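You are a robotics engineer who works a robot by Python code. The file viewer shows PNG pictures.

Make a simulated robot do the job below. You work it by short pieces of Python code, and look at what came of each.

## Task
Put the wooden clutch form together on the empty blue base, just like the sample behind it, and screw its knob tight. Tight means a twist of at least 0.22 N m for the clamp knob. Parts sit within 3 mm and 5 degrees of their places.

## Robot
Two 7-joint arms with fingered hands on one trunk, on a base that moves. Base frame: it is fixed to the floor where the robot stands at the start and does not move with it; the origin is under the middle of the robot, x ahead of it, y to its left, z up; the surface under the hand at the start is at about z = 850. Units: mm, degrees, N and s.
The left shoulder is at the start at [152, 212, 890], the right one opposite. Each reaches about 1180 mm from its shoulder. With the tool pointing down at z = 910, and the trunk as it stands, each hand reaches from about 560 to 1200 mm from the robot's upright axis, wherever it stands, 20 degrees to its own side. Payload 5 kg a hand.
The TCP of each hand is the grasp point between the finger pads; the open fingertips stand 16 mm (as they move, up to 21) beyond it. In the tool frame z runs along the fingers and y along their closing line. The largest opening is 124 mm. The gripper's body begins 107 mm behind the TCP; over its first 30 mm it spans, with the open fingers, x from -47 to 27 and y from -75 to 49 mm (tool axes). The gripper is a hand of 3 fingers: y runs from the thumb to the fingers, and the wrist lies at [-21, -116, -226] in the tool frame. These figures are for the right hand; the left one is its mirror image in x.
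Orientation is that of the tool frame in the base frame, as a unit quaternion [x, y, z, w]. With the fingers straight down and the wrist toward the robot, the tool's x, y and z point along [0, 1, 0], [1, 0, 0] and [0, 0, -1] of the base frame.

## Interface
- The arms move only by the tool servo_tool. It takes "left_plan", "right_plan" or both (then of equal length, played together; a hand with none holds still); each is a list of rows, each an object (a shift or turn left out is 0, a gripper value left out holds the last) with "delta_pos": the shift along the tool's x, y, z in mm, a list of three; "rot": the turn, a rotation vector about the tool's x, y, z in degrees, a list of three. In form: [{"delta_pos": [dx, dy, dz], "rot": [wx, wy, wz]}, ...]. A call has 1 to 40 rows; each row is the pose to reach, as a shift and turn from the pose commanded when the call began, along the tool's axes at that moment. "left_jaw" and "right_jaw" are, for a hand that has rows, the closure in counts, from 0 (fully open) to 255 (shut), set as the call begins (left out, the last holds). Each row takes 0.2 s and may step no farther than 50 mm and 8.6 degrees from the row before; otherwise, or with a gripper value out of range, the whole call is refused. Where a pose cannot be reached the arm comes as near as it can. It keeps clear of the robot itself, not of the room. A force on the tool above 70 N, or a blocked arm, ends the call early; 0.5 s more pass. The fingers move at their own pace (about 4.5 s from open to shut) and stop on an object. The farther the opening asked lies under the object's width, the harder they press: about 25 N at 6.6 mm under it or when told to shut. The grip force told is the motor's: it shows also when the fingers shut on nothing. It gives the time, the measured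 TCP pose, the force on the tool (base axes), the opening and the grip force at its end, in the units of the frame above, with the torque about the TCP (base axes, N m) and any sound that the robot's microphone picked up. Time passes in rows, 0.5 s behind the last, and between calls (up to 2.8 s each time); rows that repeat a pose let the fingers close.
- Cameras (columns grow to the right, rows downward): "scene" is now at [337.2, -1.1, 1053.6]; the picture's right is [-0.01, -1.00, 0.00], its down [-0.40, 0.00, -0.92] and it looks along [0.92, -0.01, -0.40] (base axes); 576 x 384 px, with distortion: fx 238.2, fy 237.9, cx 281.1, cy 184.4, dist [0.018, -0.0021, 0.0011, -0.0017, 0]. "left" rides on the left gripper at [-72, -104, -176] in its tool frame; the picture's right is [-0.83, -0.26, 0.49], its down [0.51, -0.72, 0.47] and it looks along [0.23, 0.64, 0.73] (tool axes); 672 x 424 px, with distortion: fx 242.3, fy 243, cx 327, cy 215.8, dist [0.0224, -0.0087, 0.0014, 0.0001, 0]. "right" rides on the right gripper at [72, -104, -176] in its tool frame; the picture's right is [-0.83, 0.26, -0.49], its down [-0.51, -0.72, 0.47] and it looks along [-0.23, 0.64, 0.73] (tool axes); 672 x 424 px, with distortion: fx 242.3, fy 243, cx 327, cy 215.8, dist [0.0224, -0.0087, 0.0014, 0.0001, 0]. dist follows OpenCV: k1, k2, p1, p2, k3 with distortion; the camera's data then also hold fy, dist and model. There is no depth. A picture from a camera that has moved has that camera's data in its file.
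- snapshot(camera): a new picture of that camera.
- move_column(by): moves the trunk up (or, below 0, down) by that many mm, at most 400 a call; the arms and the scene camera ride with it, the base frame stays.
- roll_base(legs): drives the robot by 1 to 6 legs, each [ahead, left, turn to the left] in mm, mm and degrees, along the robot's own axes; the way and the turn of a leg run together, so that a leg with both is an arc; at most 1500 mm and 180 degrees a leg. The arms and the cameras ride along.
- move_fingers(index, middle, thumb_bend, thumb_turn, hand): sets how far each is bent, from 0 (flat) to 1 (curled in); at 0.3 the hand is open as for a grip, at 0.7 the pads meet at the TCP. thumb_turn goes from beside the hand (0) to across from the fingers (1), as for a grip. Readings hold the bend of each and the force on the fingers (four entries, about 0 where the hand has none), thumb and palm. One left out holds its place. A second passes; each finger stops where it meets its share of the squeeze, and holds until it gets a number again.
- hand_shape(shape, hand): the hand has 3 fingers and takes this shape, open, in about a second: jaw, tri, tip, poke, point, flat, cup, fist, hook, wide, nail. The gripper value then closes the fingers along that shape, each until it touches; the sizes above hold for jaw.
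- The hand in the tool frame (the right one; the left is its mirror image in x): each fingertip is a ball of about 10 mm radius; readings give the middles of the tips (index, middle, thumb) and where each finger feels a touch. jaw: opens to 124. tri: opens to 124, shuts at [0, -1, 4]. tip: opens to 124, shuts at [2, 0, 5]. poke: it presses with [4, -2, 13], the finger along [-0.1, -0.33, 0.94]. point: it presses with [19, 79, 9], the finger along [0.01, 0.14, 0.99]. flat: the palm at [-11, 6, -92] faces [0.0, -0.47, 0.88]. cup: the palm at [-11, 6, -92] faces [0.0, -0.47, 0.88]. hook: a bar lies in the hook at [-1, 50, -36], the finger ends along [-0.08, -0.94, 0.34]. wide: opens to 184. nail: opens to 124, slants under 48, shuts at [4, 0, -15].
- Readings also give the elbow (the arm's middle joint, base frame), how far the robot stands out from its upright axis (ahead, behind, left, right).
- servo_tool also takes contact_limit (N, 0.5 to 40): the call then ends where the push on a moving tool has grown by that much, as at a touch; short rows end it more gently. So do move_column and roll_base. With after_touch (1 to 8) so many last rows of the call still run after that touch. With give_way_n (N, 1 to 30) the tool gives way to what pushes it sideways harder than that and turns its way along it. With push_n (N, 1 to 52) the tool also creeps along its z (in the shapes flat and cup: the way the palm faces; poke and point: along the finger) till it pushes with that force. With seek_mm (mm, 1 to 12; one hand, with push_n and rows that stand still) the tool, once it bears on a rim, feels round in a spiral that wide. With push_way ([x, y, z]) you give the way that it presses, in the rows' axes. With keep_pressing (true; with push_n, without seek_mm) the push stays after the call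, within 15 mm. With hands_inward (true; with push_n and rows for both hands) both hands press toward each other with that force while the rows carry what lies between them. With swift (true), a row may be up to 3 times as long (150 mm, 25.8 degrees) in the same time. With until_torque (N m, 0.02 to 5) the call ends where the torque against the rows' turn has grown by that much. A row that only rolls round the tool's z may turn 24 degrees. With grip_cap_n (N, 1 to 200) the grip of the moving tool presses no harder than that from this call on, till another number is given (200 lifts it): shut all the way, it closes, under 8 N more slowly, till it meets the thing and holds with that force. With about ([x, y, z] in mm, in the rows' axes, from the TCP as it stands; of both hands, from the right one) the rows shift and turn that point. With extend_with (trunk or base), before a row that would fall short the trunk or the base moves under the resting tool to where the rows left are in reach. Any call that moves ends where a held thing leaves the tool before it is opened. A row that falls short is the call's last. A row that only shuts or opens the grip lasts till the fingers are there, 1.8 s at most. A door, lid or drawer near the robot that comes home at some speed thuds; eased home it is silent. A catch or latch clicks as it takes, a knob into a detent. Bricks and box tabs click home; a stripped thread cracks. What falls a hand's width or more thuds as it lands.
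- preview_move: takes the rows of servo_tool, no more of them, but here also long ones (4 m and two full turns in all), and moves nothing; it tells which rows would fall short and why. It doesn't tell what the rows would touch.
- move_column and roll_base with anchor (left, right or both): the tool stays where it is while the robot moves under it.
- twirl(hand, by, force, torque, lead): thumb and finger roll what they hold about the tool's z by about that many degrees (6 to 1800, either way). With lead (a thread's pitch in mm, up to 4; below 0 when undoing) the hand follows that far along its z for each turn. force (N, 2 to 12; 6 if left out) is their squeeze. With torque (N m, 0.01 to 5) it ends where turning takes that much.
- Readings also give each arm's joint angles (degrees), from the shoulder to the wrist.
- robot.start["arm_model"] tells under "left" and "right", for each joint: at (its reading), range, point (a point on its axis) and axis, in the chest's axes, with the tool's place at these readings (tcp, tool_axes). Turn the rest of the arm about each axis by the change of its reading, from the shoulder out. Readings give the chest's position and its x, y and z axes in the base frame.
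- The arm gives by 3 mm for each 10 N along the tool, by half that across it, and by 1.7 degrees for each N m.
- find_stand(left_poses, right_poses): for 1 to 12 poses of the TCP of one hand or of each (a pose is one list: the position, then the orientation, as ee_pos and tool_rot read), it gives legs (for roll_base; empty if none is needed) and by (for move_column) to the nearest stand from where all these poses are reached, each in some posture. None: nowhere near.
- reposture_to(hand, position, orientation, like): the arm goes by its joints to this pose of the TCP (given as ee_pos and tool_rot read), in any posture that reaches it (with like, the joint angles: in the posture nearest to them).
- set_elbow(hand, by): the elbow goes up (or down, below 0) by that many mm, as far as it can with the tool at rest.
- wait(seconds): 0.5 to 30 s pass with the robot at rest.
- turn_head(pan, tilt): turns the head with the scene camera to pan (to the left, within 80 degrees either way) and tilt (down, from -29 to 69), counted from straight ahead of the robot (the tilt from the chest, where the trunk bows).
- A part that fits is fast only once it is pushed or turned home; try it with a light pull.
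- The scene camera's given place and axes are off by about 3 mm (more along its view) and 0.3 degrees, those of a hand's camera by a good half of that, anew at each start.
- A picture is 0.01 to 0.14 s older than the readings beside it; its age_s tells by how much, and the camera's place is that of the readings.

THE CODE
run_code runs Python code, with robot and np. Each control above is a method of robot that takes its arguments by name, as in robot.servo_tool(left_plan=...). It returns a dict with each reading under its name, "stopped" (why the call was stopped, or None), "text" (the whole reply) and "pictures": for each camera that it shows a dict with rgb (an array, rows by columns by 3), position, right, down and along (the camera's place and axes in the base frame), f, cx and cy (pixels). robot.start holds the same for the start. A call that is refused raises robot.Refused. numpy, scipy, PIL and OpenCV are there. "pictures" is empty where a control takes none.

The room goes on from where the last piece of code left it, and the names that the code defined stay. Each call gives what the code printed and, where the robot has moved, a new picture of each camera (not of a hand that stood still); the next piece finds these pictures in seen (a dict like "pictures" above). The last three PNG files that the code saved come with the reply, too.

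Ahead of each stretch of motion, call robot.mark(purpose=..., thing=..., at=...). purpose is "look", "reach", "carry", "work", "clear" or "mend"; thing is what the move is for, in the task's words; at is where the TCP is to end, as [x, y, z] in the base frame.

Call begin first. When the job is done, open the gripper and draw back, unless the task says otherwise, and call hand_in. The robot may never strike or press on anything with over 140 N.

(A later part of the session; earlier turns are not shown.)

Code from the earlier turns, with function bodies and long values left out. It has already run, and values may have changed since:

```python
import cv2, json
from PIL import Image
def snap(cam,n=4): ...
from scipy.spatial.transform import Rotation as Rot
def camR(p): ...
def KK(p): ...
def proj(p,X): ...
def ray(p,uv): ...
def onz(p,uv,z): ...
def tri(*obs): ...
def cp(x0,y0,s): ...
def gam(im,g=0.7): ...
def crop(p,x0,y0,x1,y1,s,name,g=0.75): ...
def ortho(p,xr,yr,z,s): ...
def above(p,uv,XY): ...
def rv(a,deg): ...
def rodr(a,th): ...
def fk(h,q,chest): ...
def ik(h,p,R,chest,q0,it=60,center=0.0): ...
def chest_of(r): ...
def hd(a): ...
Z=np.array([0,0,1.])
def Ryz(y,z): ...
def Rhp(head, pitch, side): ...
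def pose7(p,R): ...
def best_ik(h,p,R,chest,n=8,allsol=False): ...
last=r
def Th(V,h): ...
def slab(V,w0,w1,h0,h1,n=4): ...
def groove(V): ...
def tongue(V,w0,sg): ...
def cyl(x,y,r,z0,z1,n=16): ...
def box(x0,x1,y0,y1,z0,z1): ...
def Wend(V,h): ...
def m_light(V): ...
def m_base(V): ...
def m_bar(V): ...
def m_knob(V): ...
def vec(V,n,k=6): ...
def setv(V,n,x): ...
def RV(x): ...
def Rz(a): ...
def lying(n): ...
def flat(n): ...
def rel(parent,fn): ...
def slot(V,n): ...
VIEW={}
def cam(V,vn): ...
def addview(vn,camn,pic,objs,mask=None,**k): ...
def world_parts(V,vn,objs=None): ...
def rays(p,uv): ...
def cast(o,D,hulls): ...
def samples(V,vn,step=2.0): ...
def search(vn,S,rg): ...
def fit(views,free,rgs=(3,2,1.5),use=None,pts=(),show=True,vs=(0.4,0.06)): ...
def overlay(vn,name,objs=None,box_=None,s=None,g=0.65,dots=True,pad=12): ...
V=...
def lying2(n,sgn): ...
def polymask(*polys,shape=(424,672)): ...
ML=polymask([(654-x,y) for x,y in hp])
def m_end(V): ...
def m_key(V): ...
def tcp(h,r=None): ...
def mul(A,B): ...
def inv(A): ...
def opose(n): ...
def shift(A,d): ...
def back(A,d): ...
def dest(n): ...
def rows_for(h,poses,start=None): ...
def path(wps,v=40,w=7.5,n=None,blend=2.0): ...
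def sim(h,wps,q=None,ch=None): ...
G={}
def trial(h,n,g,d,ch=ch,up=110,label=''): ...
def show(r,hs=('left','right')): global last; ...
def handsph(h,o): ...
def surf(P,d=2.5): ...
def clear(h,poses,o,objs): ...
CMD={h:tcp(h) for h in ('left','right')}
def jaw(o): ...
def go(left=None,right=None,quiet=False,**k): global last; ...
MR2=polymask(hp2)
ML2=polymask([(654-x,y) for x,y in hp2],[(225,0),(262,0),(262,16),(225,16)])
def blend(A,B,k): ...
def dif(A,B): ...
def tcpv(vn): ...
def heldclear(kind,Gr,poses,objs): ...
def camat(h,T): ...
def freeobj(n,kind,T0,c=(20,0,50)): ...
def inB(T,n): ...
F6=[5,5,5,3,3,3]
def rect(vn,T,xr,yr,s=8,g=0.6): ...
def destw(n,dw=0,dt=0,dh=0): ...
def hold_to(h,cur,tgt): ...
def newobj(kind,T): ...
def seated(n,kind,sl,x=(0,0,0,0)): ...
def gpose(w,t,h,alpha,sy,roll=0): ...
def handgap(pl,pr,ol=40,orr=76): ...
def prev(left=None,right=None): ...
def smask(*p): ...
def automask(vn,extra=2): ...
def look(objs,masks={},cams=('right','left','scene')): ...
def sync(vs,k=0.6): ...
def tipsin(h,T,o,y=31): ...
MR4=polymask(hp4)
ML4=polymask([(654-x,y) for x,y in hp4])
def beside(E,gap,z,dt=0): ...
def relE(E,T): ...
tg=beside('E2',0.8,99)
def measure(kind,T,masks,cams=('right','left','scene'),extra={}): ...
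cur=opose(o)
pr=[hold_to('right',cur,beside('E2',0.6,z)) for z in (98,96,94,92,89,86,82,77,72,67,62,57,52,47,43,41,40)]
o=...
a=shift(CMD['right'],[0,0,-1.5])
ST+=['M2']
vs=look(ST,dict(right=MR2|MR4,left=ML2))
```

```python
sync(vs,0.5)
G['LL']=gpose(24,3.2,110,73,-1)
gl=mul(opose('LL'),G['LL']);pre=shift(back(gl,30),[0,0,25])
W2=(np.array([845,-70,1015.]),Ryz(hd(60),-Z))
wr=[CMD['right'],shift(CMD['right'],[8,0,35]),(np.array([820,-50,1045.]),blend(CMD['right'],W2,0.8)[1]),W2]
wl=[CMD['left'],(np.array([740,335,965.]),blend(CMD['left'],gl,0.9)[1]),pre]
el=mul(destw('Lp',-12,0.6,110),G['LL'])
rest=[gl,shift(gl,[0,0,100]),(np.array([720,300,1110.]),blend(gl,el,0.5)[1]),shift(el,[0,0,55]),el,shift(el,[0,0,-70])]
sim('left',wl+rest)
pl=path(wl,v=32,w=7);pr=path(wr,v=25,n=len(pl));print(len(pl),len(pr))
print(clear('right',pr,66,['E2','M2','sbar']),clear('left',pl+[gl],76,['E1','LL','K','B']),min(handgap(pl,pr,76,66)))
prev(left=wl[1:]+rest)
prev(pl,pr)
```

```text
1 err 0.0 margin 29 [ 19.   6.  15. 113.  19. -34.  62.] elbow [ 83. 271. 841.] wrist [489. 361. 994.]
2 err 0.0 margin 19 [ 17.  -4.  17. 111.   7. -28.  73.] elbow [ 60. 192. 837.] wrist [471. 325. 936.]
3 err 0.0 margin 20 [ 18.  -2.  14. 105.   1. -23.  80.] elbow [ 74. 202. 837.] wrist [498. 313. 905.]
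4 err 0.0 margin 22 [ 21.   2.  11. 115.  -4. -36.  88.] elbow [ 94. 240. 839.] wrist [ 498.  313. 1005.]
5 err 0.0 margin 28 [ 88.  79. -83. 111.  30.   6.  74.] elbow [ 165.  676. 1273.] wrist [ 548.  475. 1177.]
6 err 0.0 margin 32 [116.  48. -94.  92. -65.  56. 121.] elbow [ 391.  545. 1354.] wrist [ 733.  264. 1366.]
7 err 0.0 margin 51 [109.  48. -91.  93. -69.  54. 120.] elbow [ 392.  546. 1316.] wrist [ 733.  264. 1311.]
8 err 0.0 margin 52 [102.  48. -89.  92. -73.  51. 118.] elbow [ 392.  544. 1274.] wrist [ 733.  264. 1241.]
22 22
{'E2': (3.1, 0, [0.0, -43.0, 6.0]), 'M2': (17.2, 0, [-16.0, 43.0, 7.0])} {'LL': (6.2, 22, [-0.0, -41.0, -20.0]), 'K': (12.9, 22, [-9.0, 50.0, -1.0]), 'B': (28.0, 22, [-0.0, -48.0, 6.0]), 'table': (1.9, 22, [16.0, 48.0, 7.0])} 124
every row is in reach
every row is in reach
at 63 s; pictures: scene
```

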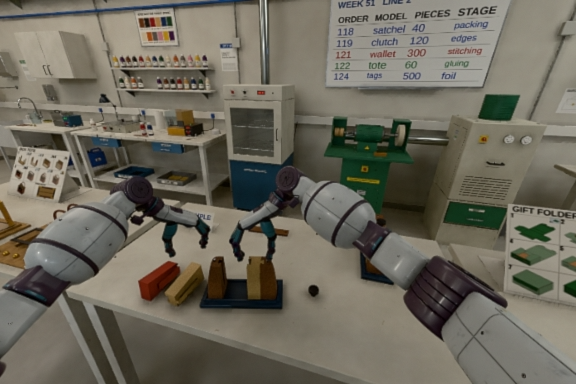

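```python
robot.mark(purpose='reach',thing='second light side piece of the clutch form',at=list(map(float,gl[0])))
r=go(pl,pr)
vs=look(ST,dict(right=MR2|MR4,left=ML2))
fit(vs,{},rgs=(4,3,2),show=2)
fit(vs,{'M2':[2,2,2,2],'E2':[1,1,1],'E1':[1,1,1],'LL':[1,1,1]},rgs=(2,1.5,1.2))
for vn in vs[:2]: h=VIEW[vn]['cam'];print(dif(tcpv(vn),CMD[h]),dif(tcp(h),CMD[h]))
sync(vs,0.85)
b=overlay(vs[1],None,box_=(265,170,435,370),g=0.5,s=5)
T=tcpv(vs[1]);c=cam(V,vs[1])
for x in last['left_fingertips']:
    X=T[0]+T[1]@np.array(x);u=proj(c,X);cv2.circle(b,(int((u[0]-264.5)*5),int((u[1]-169.5)*5)),int(5*242*8.5/np.linalg.norm(X-c['position'])),(255,0,0),1)
Image.fromarray(b).save('a.png')
overlay(vs[0],'b.png',['E1','E2','B'],g=0.5);
```

```text
t 67.9 stopped: None
left [724.1, 338.1, 907.8] F [0.9, -0.1, -0.8] T [0.0, -0.02, -0.03] w 75.7 gf 0.0 ff [0.1, 0.0, 0.0, 0.1, 0.0, 0.0] 
   tips [[-8.6, 48.2, 5.4], [15.3, 47.6, 5.9], [-0.4, -49.1, 4.1]] q [16.5, -4.2, 17.3, 110.8, 7.2, -26.7, 72.8] el [61.6, 185.1, 835.9]
right [844.6, -68.4, 1012.9] F [0.7, 0.7, 0.6] T [-0.02, -0.01, 0.01] w 65.0 gf 0.1 ff [0.0, 0.0, 0.0, 0.0, 0.1, 0.0] 
   tips [[8.4, 43.4, 4.8], [-14.8, 42.1, 4.9], [-0.3, -44.6, 3.6]] q [84.0, 29.8, -56.9, 77.4, 78.1, -69.0, -22.9] el [443.9, -425.0, 1151.9]
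  >> left joints allow a turn about the tool's z of: [300.0, -140.0]
  >> right joints allow a turn about the tool's z of: [210.0, -90.0]
    left meas-cmd [ 0.52 -1.55 -2.44] [-0.09 -0.26  0.13]
    right meas-cmd [-0.4  1.6 -2.1] [0.17 0.19 0.09]
n 2145 med px 0.092
v_R17 0.30(0.17) 1.07(0.14) 1.68(0.14) 0.01(0.02) -0.02(0.03) 0.07(0.02); v_L17 -1.73(0.22) -0.75(0.23) -0.06(0.22) 0.00(0.04) 0.02(0.04) 0.06(0.03); v_S17 0.09(0.55) 0.16(0.58) -0.08(0.42) -0.00(0.04) 0.01(0.03) -0.01(0.03)
n 2078 med px 0.088
M2 0.18(0.29) -1.05(0.13) -1.02(0.18) 0.68(0.31); E2 0.20(0.22) -0.38(0.14) -0.83(0.40); E1 1.16(0.17) 0.54(0.16) 0.08(0.38); LL 864.91(0.17) 303.33(0.18) 156.17(0.11)
(array([ 0.16, -0.38, -1.92]), array([0.24, 0.2 , 0.06])) (array([-0.4,  1.6, -2.1]), array([0.17, 0.19, 0.09]))
(array([ 0.82, -0.83, -1.35]), array([-0.12, -0.33,  0.14])) (array([ 0.52, -1.55, -2.44]), array([-0.09, -0.26,  0.13]))
b.png R17 (147, 48, 271, 282) 4
at 68 s; pictures: scene, right, left, a.png, b.png
```

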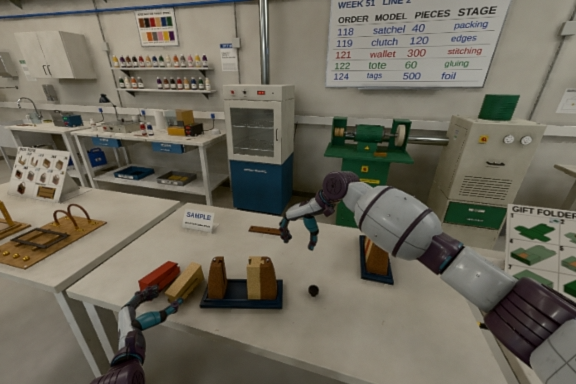

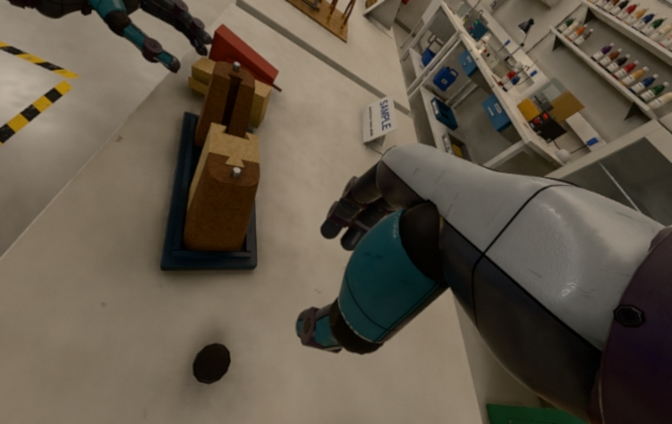

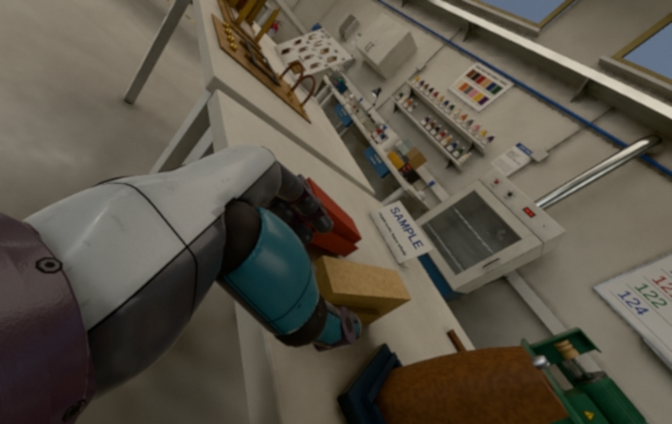

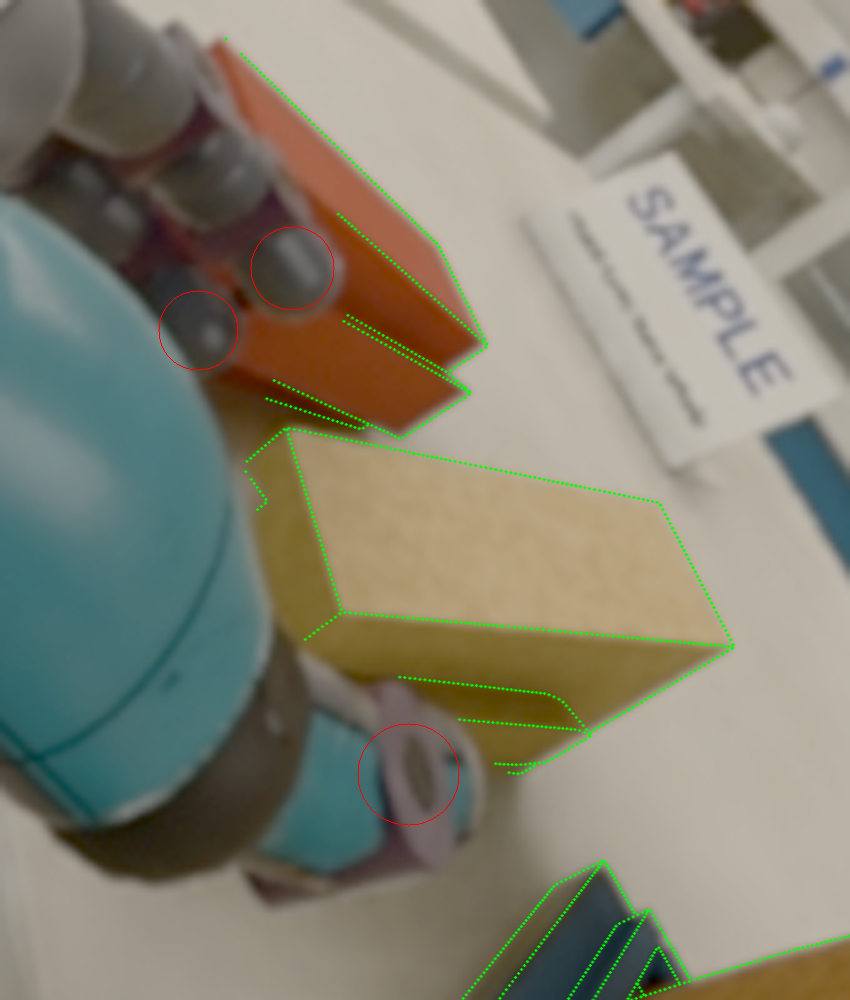

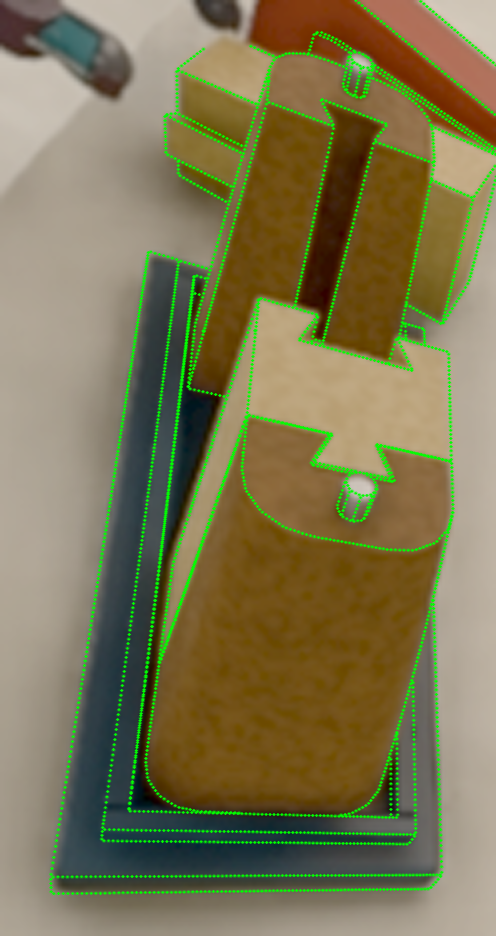

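```python
G['LL']=gpose(24,3.2,109,73,-1)
gl=mul(opose('LL'),G['LL'])
pl=path([CMD['left'],shift(back(gl,12),[0,0,4]),gl],v=12)
r=go(left=pl)
vs=look(ST,dict(left=ML2),cams=('left',))
fit(vs,{},rgs=(3,2,1.5),show=2);print(dif(tcpv(vs[0]),CMD['left']));sync(vs,0.5)
print(tipsin('left',CMD['left'],opose('LL')),tipsin('left',tcpv(vs[0]),opose('LL')))
```

```text
t 69.5 stopped: None
left [751.2, 325.7, 879.1] F [-0.3, -1.1, -0.4] T [-0.03, 0.02, -0.04] w 75.7 gf 0.1 ff [0.1, 0.1, 0.0, 0.0, 0.1, 0.0] 
   tips [[-8.6, 48.2, 5.4], [15.3, 47.6, 5.9], [-0.4, -49.1, 4.1]] q [17.9, -1.1, 13.3, 105.0, -1.5, -23.4, 83.4] el [76.7, 209.0, 838.9]
  >> left joints allow a turn about the tool's z of: [300.0, -150.0]
    left meas-cmd [-0.13 -1.55 -0.  ] [-0.    0.14  0.03]
n 526 med px 0.087
v_L18 -0.77(0.19) -1.01(0.19) -0.67(0.15) 0.06(0.04) 0.12(0.04) 0.06(0.03)
(array([0.01, 0.87, 0.85]), array([-0.1 ,  0.19,  0.06]))
[[ -7.02  11.6  106.3 ]
 [ -6.99 -11.25 113.31]
 [ 54.99   4.05 110.07]] [[ -7.83  12.14 106.58]
 [ -7.76 -10.7  113.62]
 [ 54.19   4.7  110.32]]
at 69 s; pictures: scene, left
```

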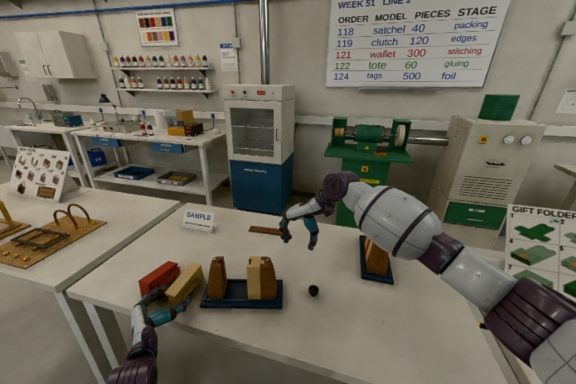

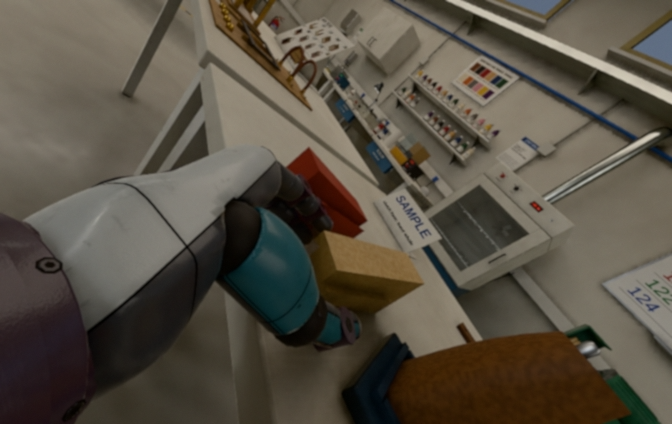

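```python
r=go(left=[CMD['left']]*8,left_jaw=255)
G['LL']=mul(inv(opose('LL')),CMD['left']);gl=CMD['left']
el=mul(beside('E1',14,110),G['LL'])
mid=(np.array([770,290,1120.]),Rhp(-50,75,1))
wl=[gl,shift(gl,[0,0,85]),mid,shift(el,[0,0,52]),el]
sim('left',wl)
pl=path(wl,v=34,w=7);print(len(pl))
hc=heldclear('light',G['LL'],pl,['K','E1','M2','B']);print(hc,clear('left',pl,44,['E1','K']),min(handgap(pl,[CMD['right']]*len(pl),44,66)))
prev(left=pl)
```

```text
t 72.6 stopped: None
left [751.3, 325.7, 879.1] F [0.3, 0.3, 0.6] T [-0.03, 0.01, -0.02] w 41.4 gf 25.4 ff [15.7, 8.8, 0.0, 0.0, 24.8, 0.0] 
   tips [[-8.6, 30.3, 5.3], [15.9, 29.8, 4.9], [-0.3, -34.1, 3.5]] q [17.9, -1.1, 13.3, 105.0, -1.4, -23.4, 83.4] el [76.7, 209.0, 838.9]
  >> left_mean force: [-0.02, -0.05, -0.11]
  >> left_touch: [[-7.7, 23.2, 4.7], [16.2, 23.4, 4.7], [0.1, -26.2, 2.8]]
  >> right_mean force: [0.07, -0.07, -0.08]
  >> left joints allow a turn about the tool's z of: [300.0, -150.0]
    left meas-cmd [-0.01 -1.56 -0.28] [-0.13  0.09  0.02]
1 err 0.0 margin 23 [ 20.   3.  11. 113.  -5. -35.  90.] elbow [ 88. 243. 839.] wrist [499. 312. 991.]
2 err 0.0 margin 11 [  66.   39.  -27.  110.   28. -104.   72.] elbow [ 346.  502. 1079.] wrist [ 631.  276. 1332.]
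3 err 0.0 margin 17 [ 91.  44. -58.  93.  96. -73. -54.] elbow [ 401.  522. 1224.] wrist [ 732.  263. 1363.]
4 err 0.0 margin 44 [ 88.  45. -60.  93.  94. -70. -56.] elbow [ 392.  525. 1202.] wrist [ 732.  263. 1311.]
35
{'K': (np.float64(47.9), 0), 'E1': (np.float64(14.0), 34), 'M2': (np.float64(26.9), 34), 'B': (np.float64(27.2), 0), 'z': [858, 883, 914, 933, 938, 942, 947, 952, 959, 966, 976, 986, 997, 1002, 1002, 1003, 1003, 1004, 1005, 1006, 1007, 1008, 1009, 1011, 1012, 1014, 1016, 1018, 1020, 1022, 1024, 1023, 1006, 984, 975]} {'K': (18.3, 0, [-7.0, 50.0, -32.0]), 'table': (11.6, 0, [16.0, 32.0, 7.0])} 126
every row is in reach
at 73 s; pictures: scene, left
```

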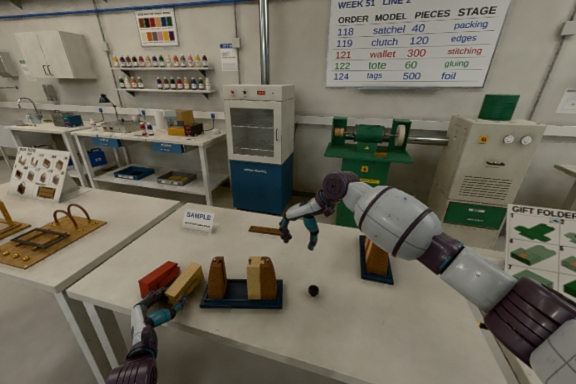

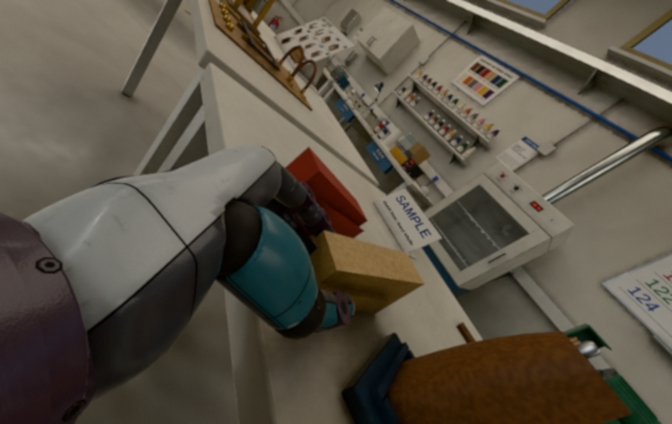

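```python
mid=(np.array([770,290,1132.]),Rhp(-55,72,1))
wl=[gl,shift(gl,[0,0,85]),mid,shift(el,[0,0,55]),el]
pl=path(wl,v=34,w=7)
if prev(left=pl):
    robot.mark(purpose='carry',thing='second light side piece of the clutch form',at=list(map(float,mul(beside('E1',0.5,40),G['LL'])[0])))
    r=go(left=pl)
    ST.remove('LL')
    o=newobj('light',mul(tcp('left'),inv(G['LL'])))
    vs=look(ST+[o],dict(right=MR2|MR4,left=ML4))
    fit(vs,{o:F6},rgs=(4,3,2,1.5,1.2),show=2);print(relE('E1',opose(o)))
    overlay(vs[0],'a.png',[o,'E1'],g=0.5);overlay(vs[1],'b.png',[o,'E1'],g=0.5);overlay(vs[2],'c.png',[o,'B','E1']);
```

```text
every row is in reach
t 80.1 stopped: None
left [773.6, 144.0, 1090.0] F [-0.3, -0.1, -2.3] T [-0.02, 0.01, 0.01] w 40.6 gf 24.9 ff [15.9, 8.9, 0.0, 0.0, 24.7, 0.0] 
   tips [[-8.0, 28.3, 4.8], [15.6, 29.7, 5.4], [-0.7, -33.3, 4.2]] q [72.8, 33.1, -33.1, 92.9, 78.9, -87.4, -56.9] el [397.0, 456.7, 1098.1]
  >> left_touch: [[-7.8, 22.8, 4.8], [14.8, 23.6, 5.3], [-1.6, -26.7, 4.0]]
  >> left joints allow a turn about the tool's z of: [140.0, -190.0]
    left meas-cmd [-1.1  -1.78  0.87] [-0.04  0.16 -0.26]
n 2398 med px 0.107
o28 1.01(0.09) 0.89(0.12) -0.01(0.18) -0.12(0.11) 0.42(0.08) 0.12(0.13); v_R19 0.29(0.20) 0.54(0.31) 1.12(0.18) -0.01(0.05) 0.05(0.04) 0.06(0.03); v_L19 -0.39(0.24) -1.06(0.22) 0.42(0.18) 0.08(0.03) 0.06(0.03) 0.09(0.03); v_S19 -0.04(0.54) 0.10(0.57) -0.10(0.42) -0.00(0.04) 0.02(0.03) 0.01(0.04)
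('gap/t/z at tongue foot', array([-15.01,   0.39, 110.79]), array([ 0.57,  0.17, -0.14]))
a.png R19 (181, 0, 296, 158) 6
b.png L19 (309, 221, 503, 375) 6
c.png S19 (186, 214, 294, 321) 9
at 80 s; pictures: scene, left, a.png, b.png, c.png
```

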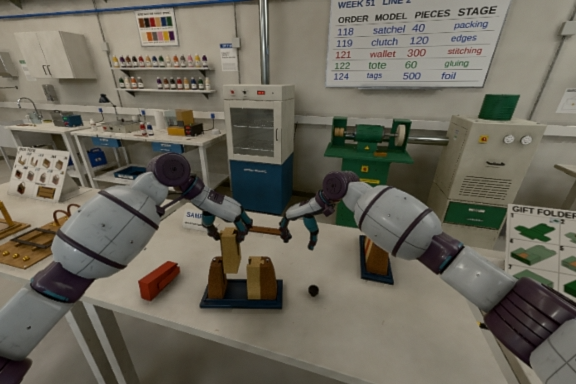

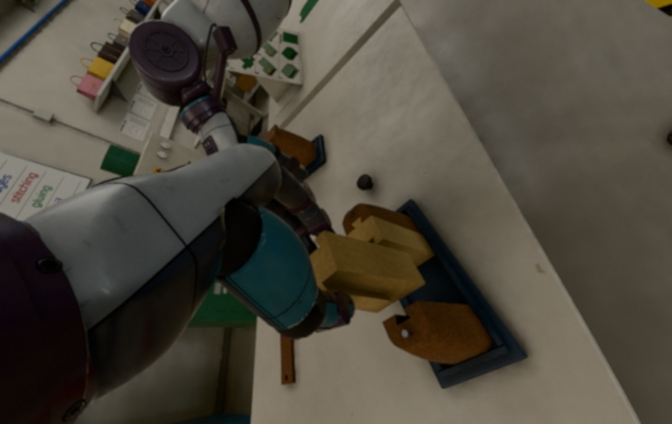

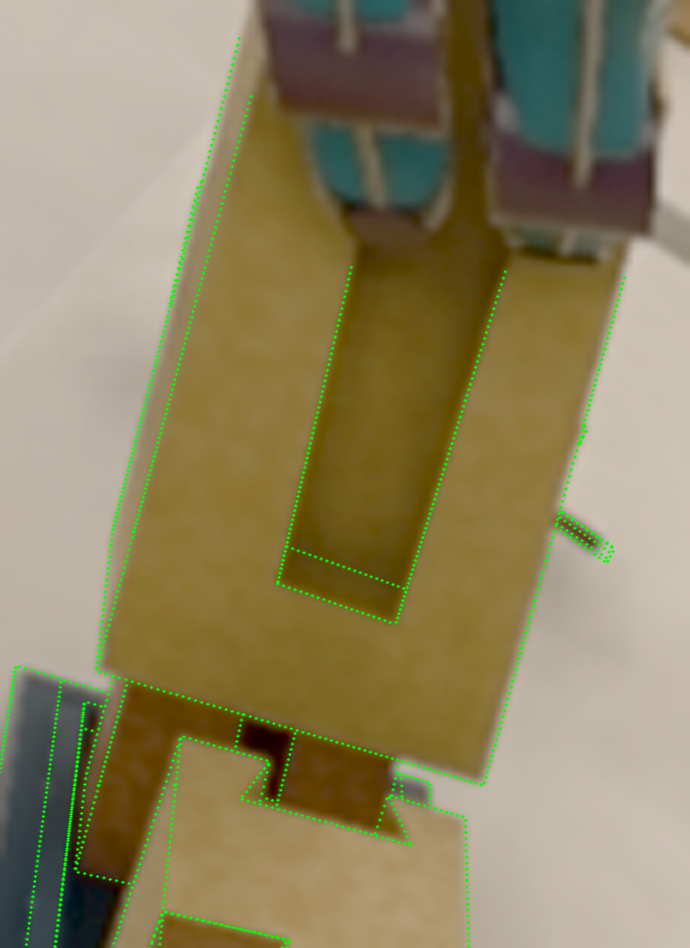

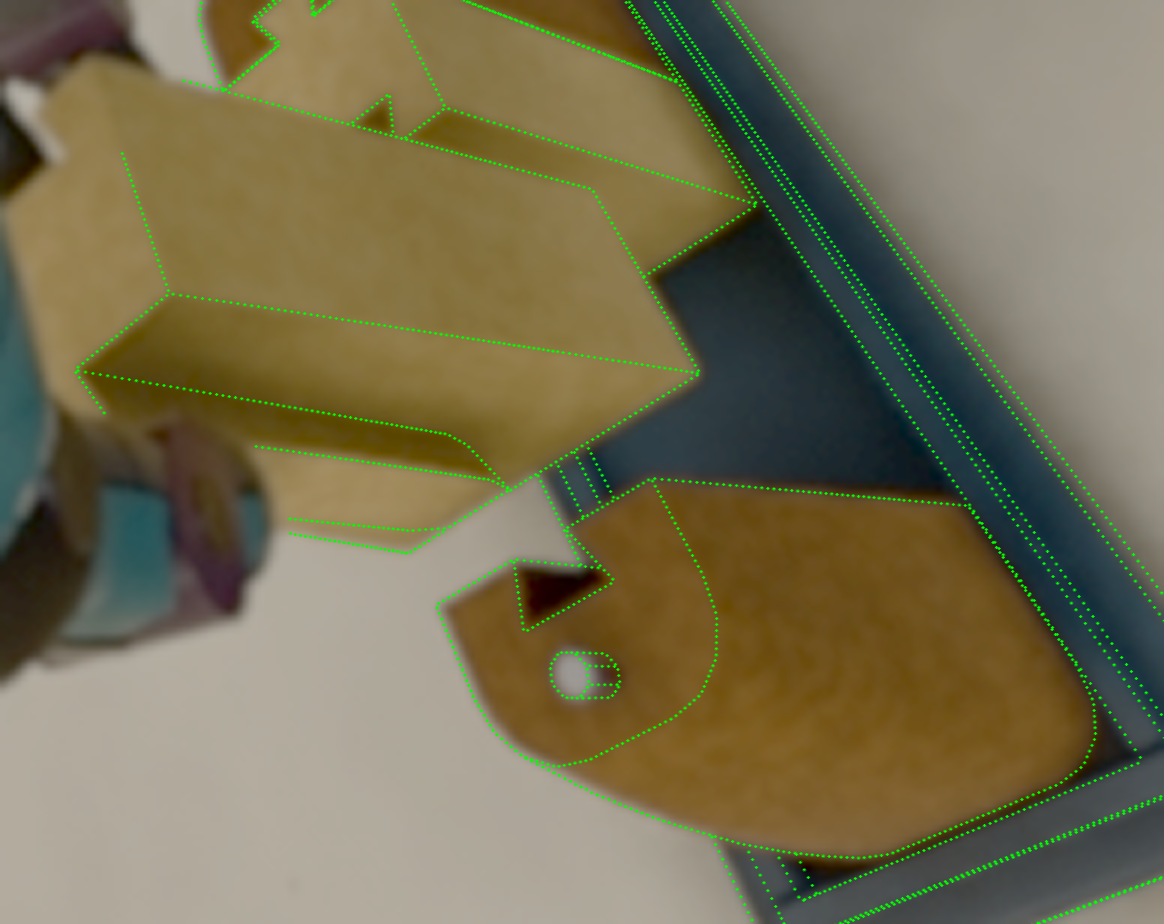

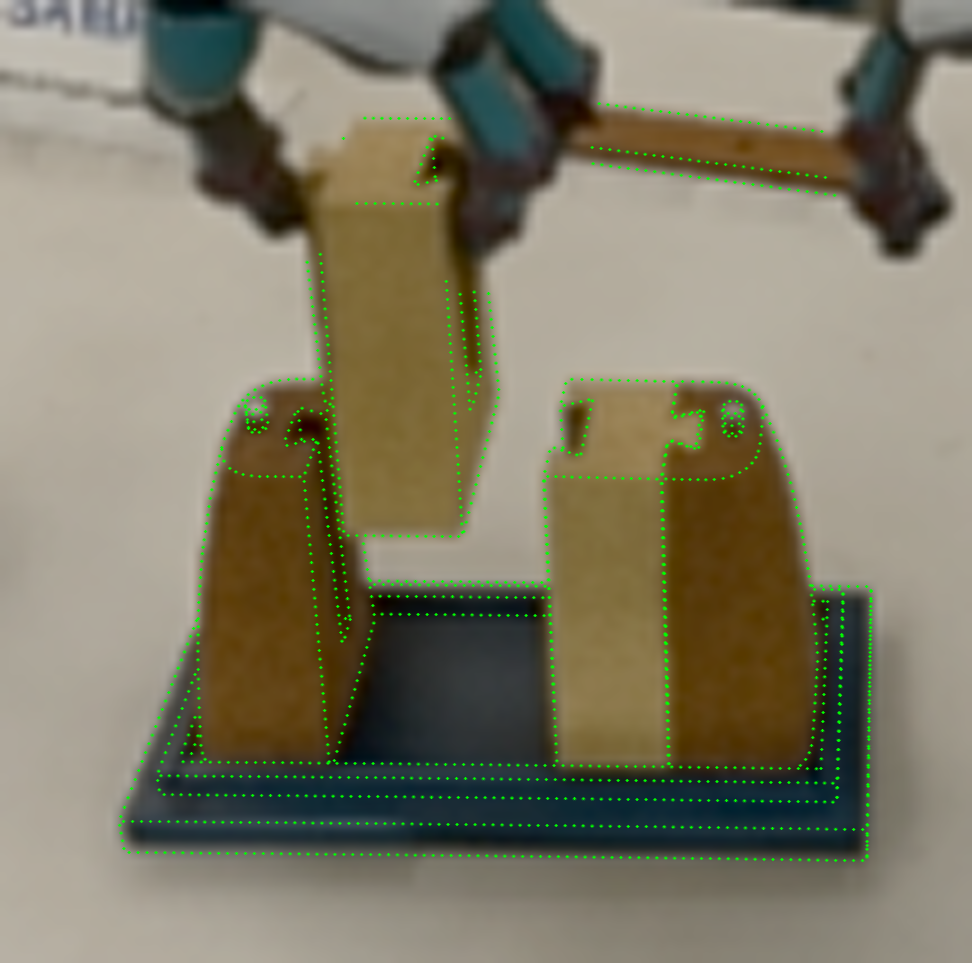

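```python
sync(vs);cur=opose(o)
tg=beside('E1',0.5,99,-0.3)
r=go(left=path([CMD['left'],hold_to('left',cur,tg)],v=6))
o,vs=measure('light',tg,dict(right=MR2|MR4,left=ML4),extra={'E1':[1,1,1]});print(relE('E1',opose(o)))
overlay(vs[1],'a.png',[o,'E1'],g=0.5);
```

```text
t 81.7 stopped: None
left [774.0, 159.7, 1077.7] F [0.3, 0.0, -1.3] T [-0.06, -0.02, 0.0] w 40.6 gf 24.6 ff [16.2, 8.9, 0.0, 0.0, 24.6, 0.0] 
   tips [[-8.2, 30.0, 4.7], [15.6, 29.7, 5.4], [-0.7, -33.3, 4.2]] q [71.4, 34.3, -32.4, 92.9, 79.2, -86.6, -58.8] el [385.9, 466.3, 1092.8]
  >> left_touch: [[-7.5, 23.3, 4.4], [14.8, 22.9, 5.3], [-1.2, -26.7, 5.0]]
  >> left joints allow a turn about the tool's z of: [140.0, -190.0]
    left meas-cmd [-0.99  0.86  0.07] [-0.13  0.07 -0.25]
n 2316 med px 0.094
o29 0.14(0.09) 1.62(0.13) 0.13(0.18) -0.39(0.14) -0.08(0.08) -0.06(0.16); E1 1.73(0.19) 0.83(0.21) -0.52(0.54)
('gap/t/z at tongue foot', array([ 0.43, -0.73, 99.  ]), array([-0.09,  0.39,  0.54]))
a.png L20 (309, 221, 492, 361) 7
at 82 s; pictures: scene, left, a.png
```

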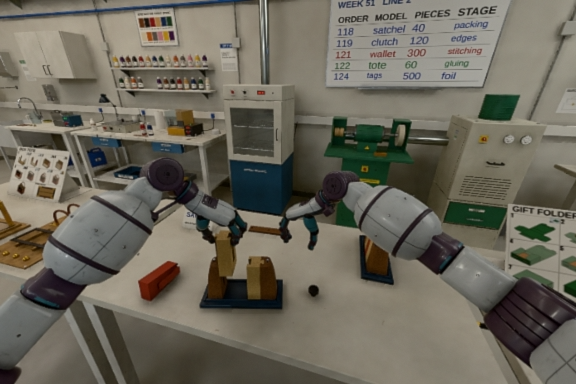

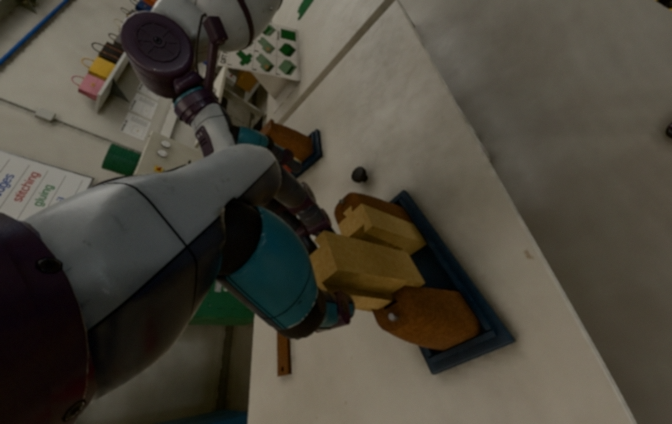

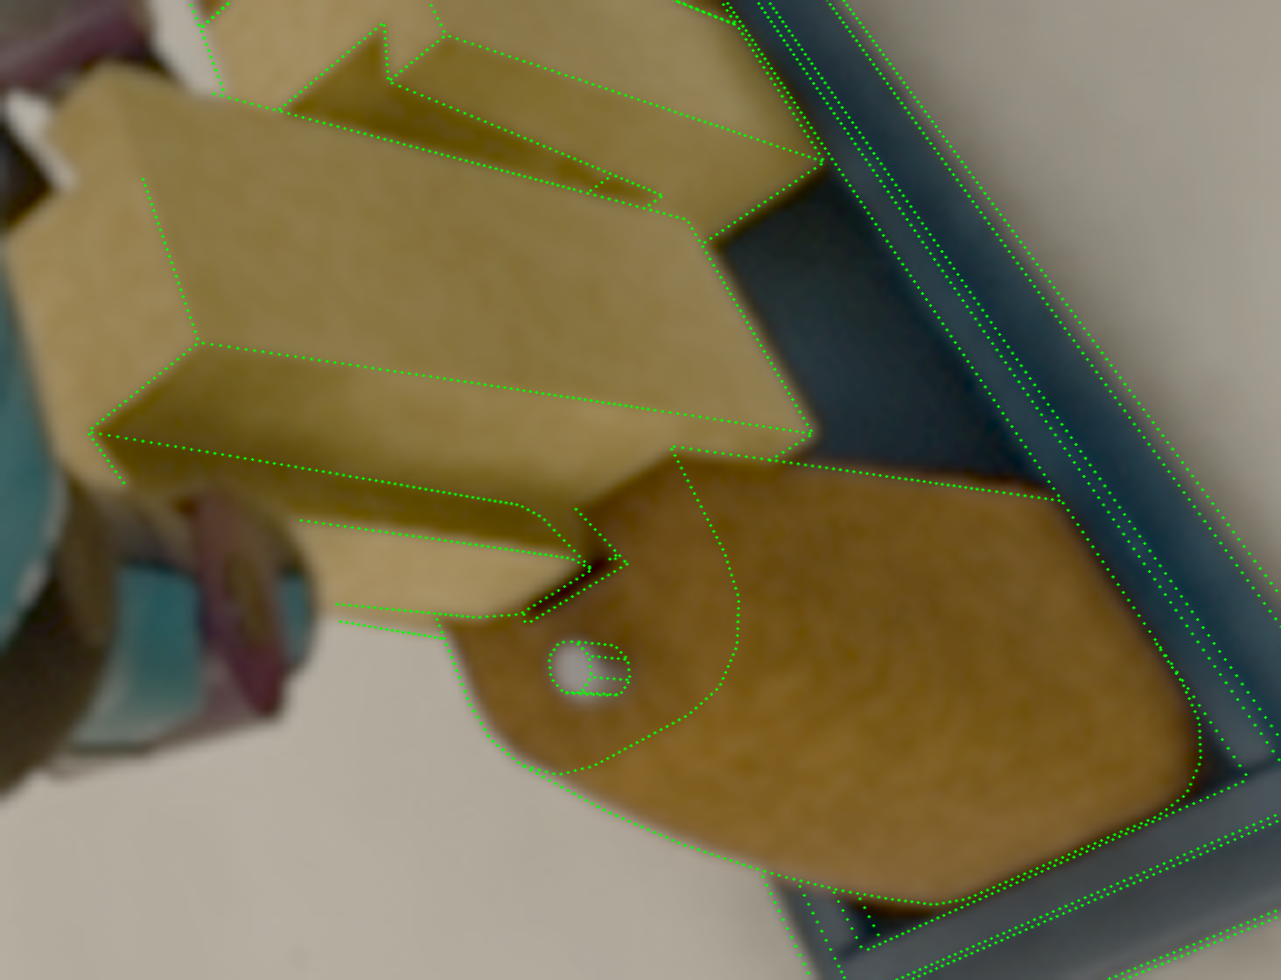

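```python
cur=opose(o);setv(V,'E1',[1.2,0.55,0,0.9])
robot.mark(purpose='work',thing='second light side piece of the clutch form',at=list(map(float,hold_to('left',cur,beside('E1',0.3,40))[0])))
pl=[hold_to('left',cur,beside('E1',0.2,z,-0.3)) for z in (98,96,94,92,89,86,82,77,72,67,62,57,52,47,43,41,40)]
r=go(left=pl,contact_limit=4)
o,vs=measure('light',mul(mul(CMD['left'],inv(pl[-1])),beside('E1',0.2,40,-0.3)),dict(right=MR2|MR4,left=ML4),extra={'E1':[1,1,1]});print(relE('E1',opose(o)))
overlay(vs[1],'a.png',[o,'E1'],g=0.5);
```

```text
t 85.4 stopped: None
left [774.4, 158.2, 1018.6] F [0.5, -0.7, -1.7] T [-0.02, 0.04, 0.03] w 40.1 gf 24.9 ff [15.3, 8.7, 0.0, 0.1, 23.5, 0.1] 
   tips [[-7.9, 29.6, 5.3], [15.6, 29.7, 5.4], [-0.1, -33.5, 4.0]] q [67.3, 34.3, -33.5, 92.3, 76.8, -83.0, -61.3] el [370.5, 467.8, 1067.6]
  >> left_touch: [[-7.4, 23.2, 5.0], [14.3, 23.4, 5.4], [0.2, -26.9, 4.0]]
  >> left joints allow a turn about the tool's z of: [140.0, -200.0]
    left meas-cmd [-0.51  1.07  0.12] [0.12 0.1  0.09]
n 2141 med px 0.098
o30 -0.28(0.08) 0.31(0.18) -0.44(0.30) 0.31(0.15) 0.21(0.10) 0.13(0.20); E1 1.22(0.22) 0.57(0.38) -0.73(0.72)
('gap/t/z at tongue foot', array([ 0.18,  0.09, 39.67]), array([ 0.22, -0.3 ,  0.87]))
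a.png L21 (309, 222, 472, 363) 7
at 85 s; pictures: scene, left, a.png
```

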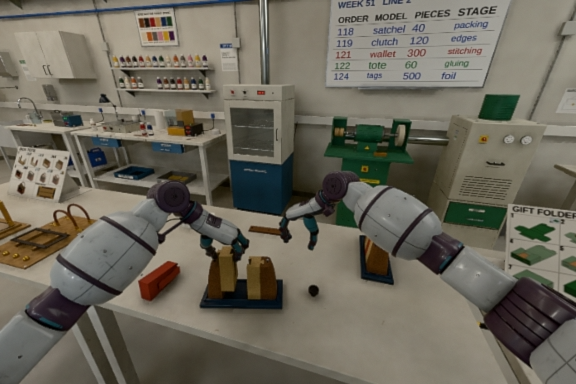

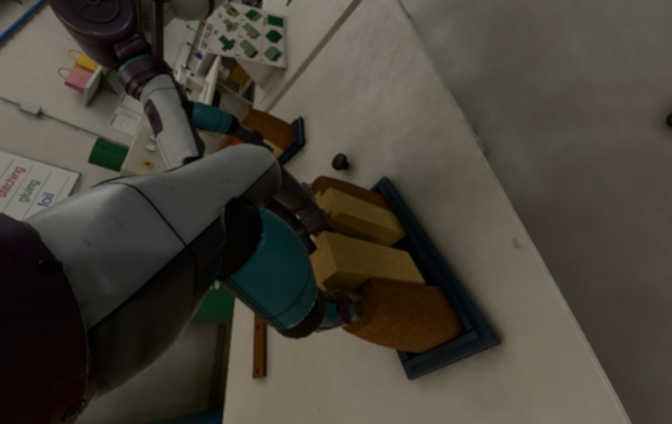

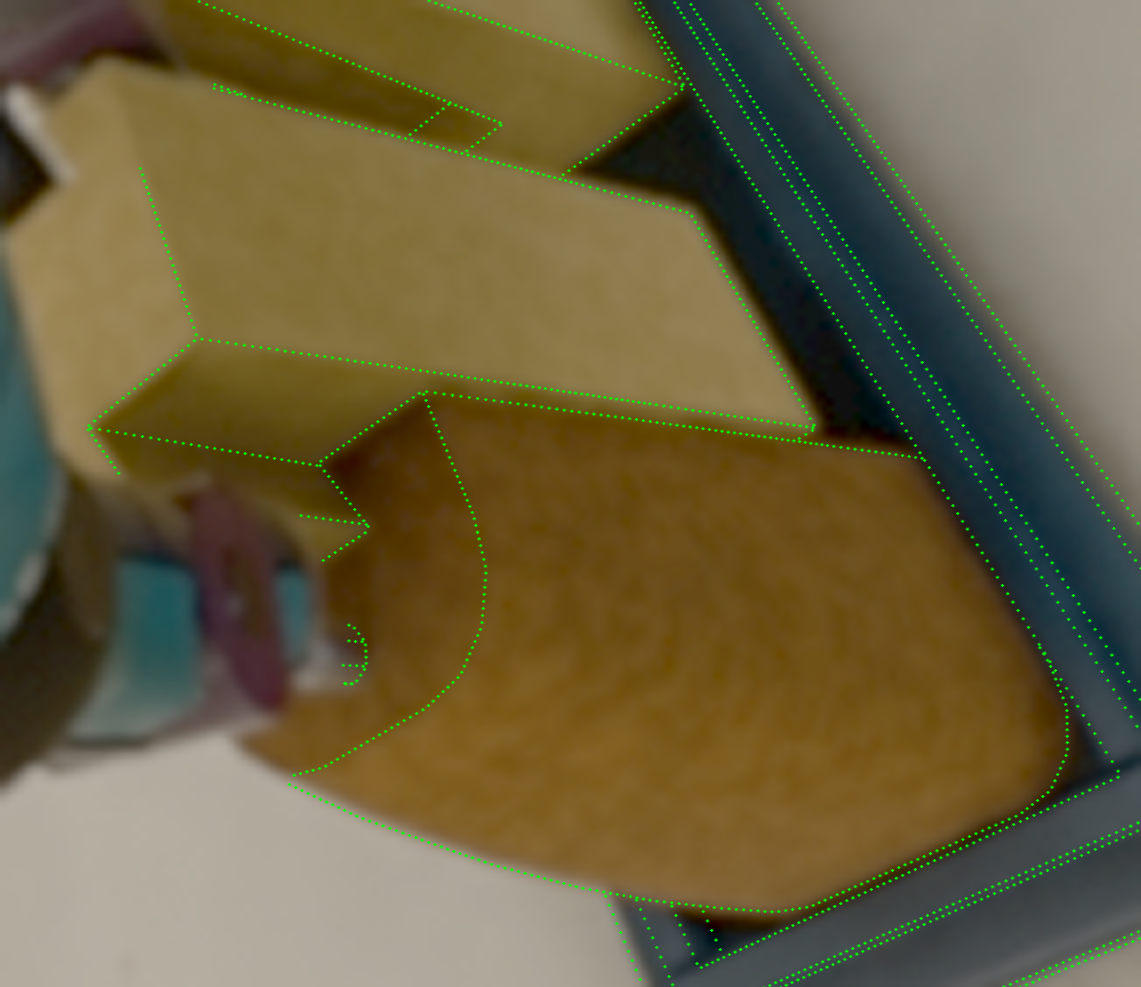

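```python
sync(vs)
a=CMD['left']
robot.mark(purpose='clear',thing='second light side piece of the clutch form',at=list(map(float,a[0]+[0,0,35])))
r=go(left=[a]*4+path([a,shift(a,[0,8,35])],v=20),left_jaw=jaw(86))
seated('M1','light','Lp',(0.8,0.3,0,0.8));ST+=['M1']
vs=look(ST,dict(right=MR2|MR4,left=ML2|ML))
fit(vs,{'M1':[2,2,2,2],'E1':[1,1,1],'M2':[1,1,1],'E2':[1,1,1]},rgs=(3,2,1.5,1.2))
overlay(vs[0],'a.png',['E1','E2'],g=0.5);overlay(vs[1],'b.png',['E1','E2'],g=0.5);
```

```text
t 88.8 stopped: None
left [776.1, 165.1, 1052.8] F [-0.6, -0.7, -0.1] T [0.03, 0.02, -0.02] w 85.7 gf 0.0 ff [0.0, 0.0, 0.0, 0.0, 0.1, 0.0] 
   tips [[-8.2, 51.7, 4.7], [15.1, 51.5, 5.7], [-0.6, -54.0, 4.4]] q [69.7, 34.8, -32.7, 92.6, 78.2, -85.3, -60.2] el [379.3, 468.6, 1084.2]
  >> left joints allow a turn about the tool's z of: [140.0, -190.0]
    left meas-cmd [ 1.2  -0.68 -0.73] [0.1  0.05 0.04]
n 2332 med px 0.095
M1 -0.67(0.16) 0.42(0.13) -0.41(0.16) 0.65(0.14); E1 -0.82(0.15) 0.37(0.18) -0.55(0.34); M2 0.18(0.17) -0.97(0.12) -0.93(0.17); E2 0.13(0.19) -0.39(0.12) -1.18(0.33)
a.png R22 (170, 50, 271, 263) 4
b.png L22 (311, 169, 478, 353) 5
at 89 s; pictures: scene, left, a.png, b.png
```

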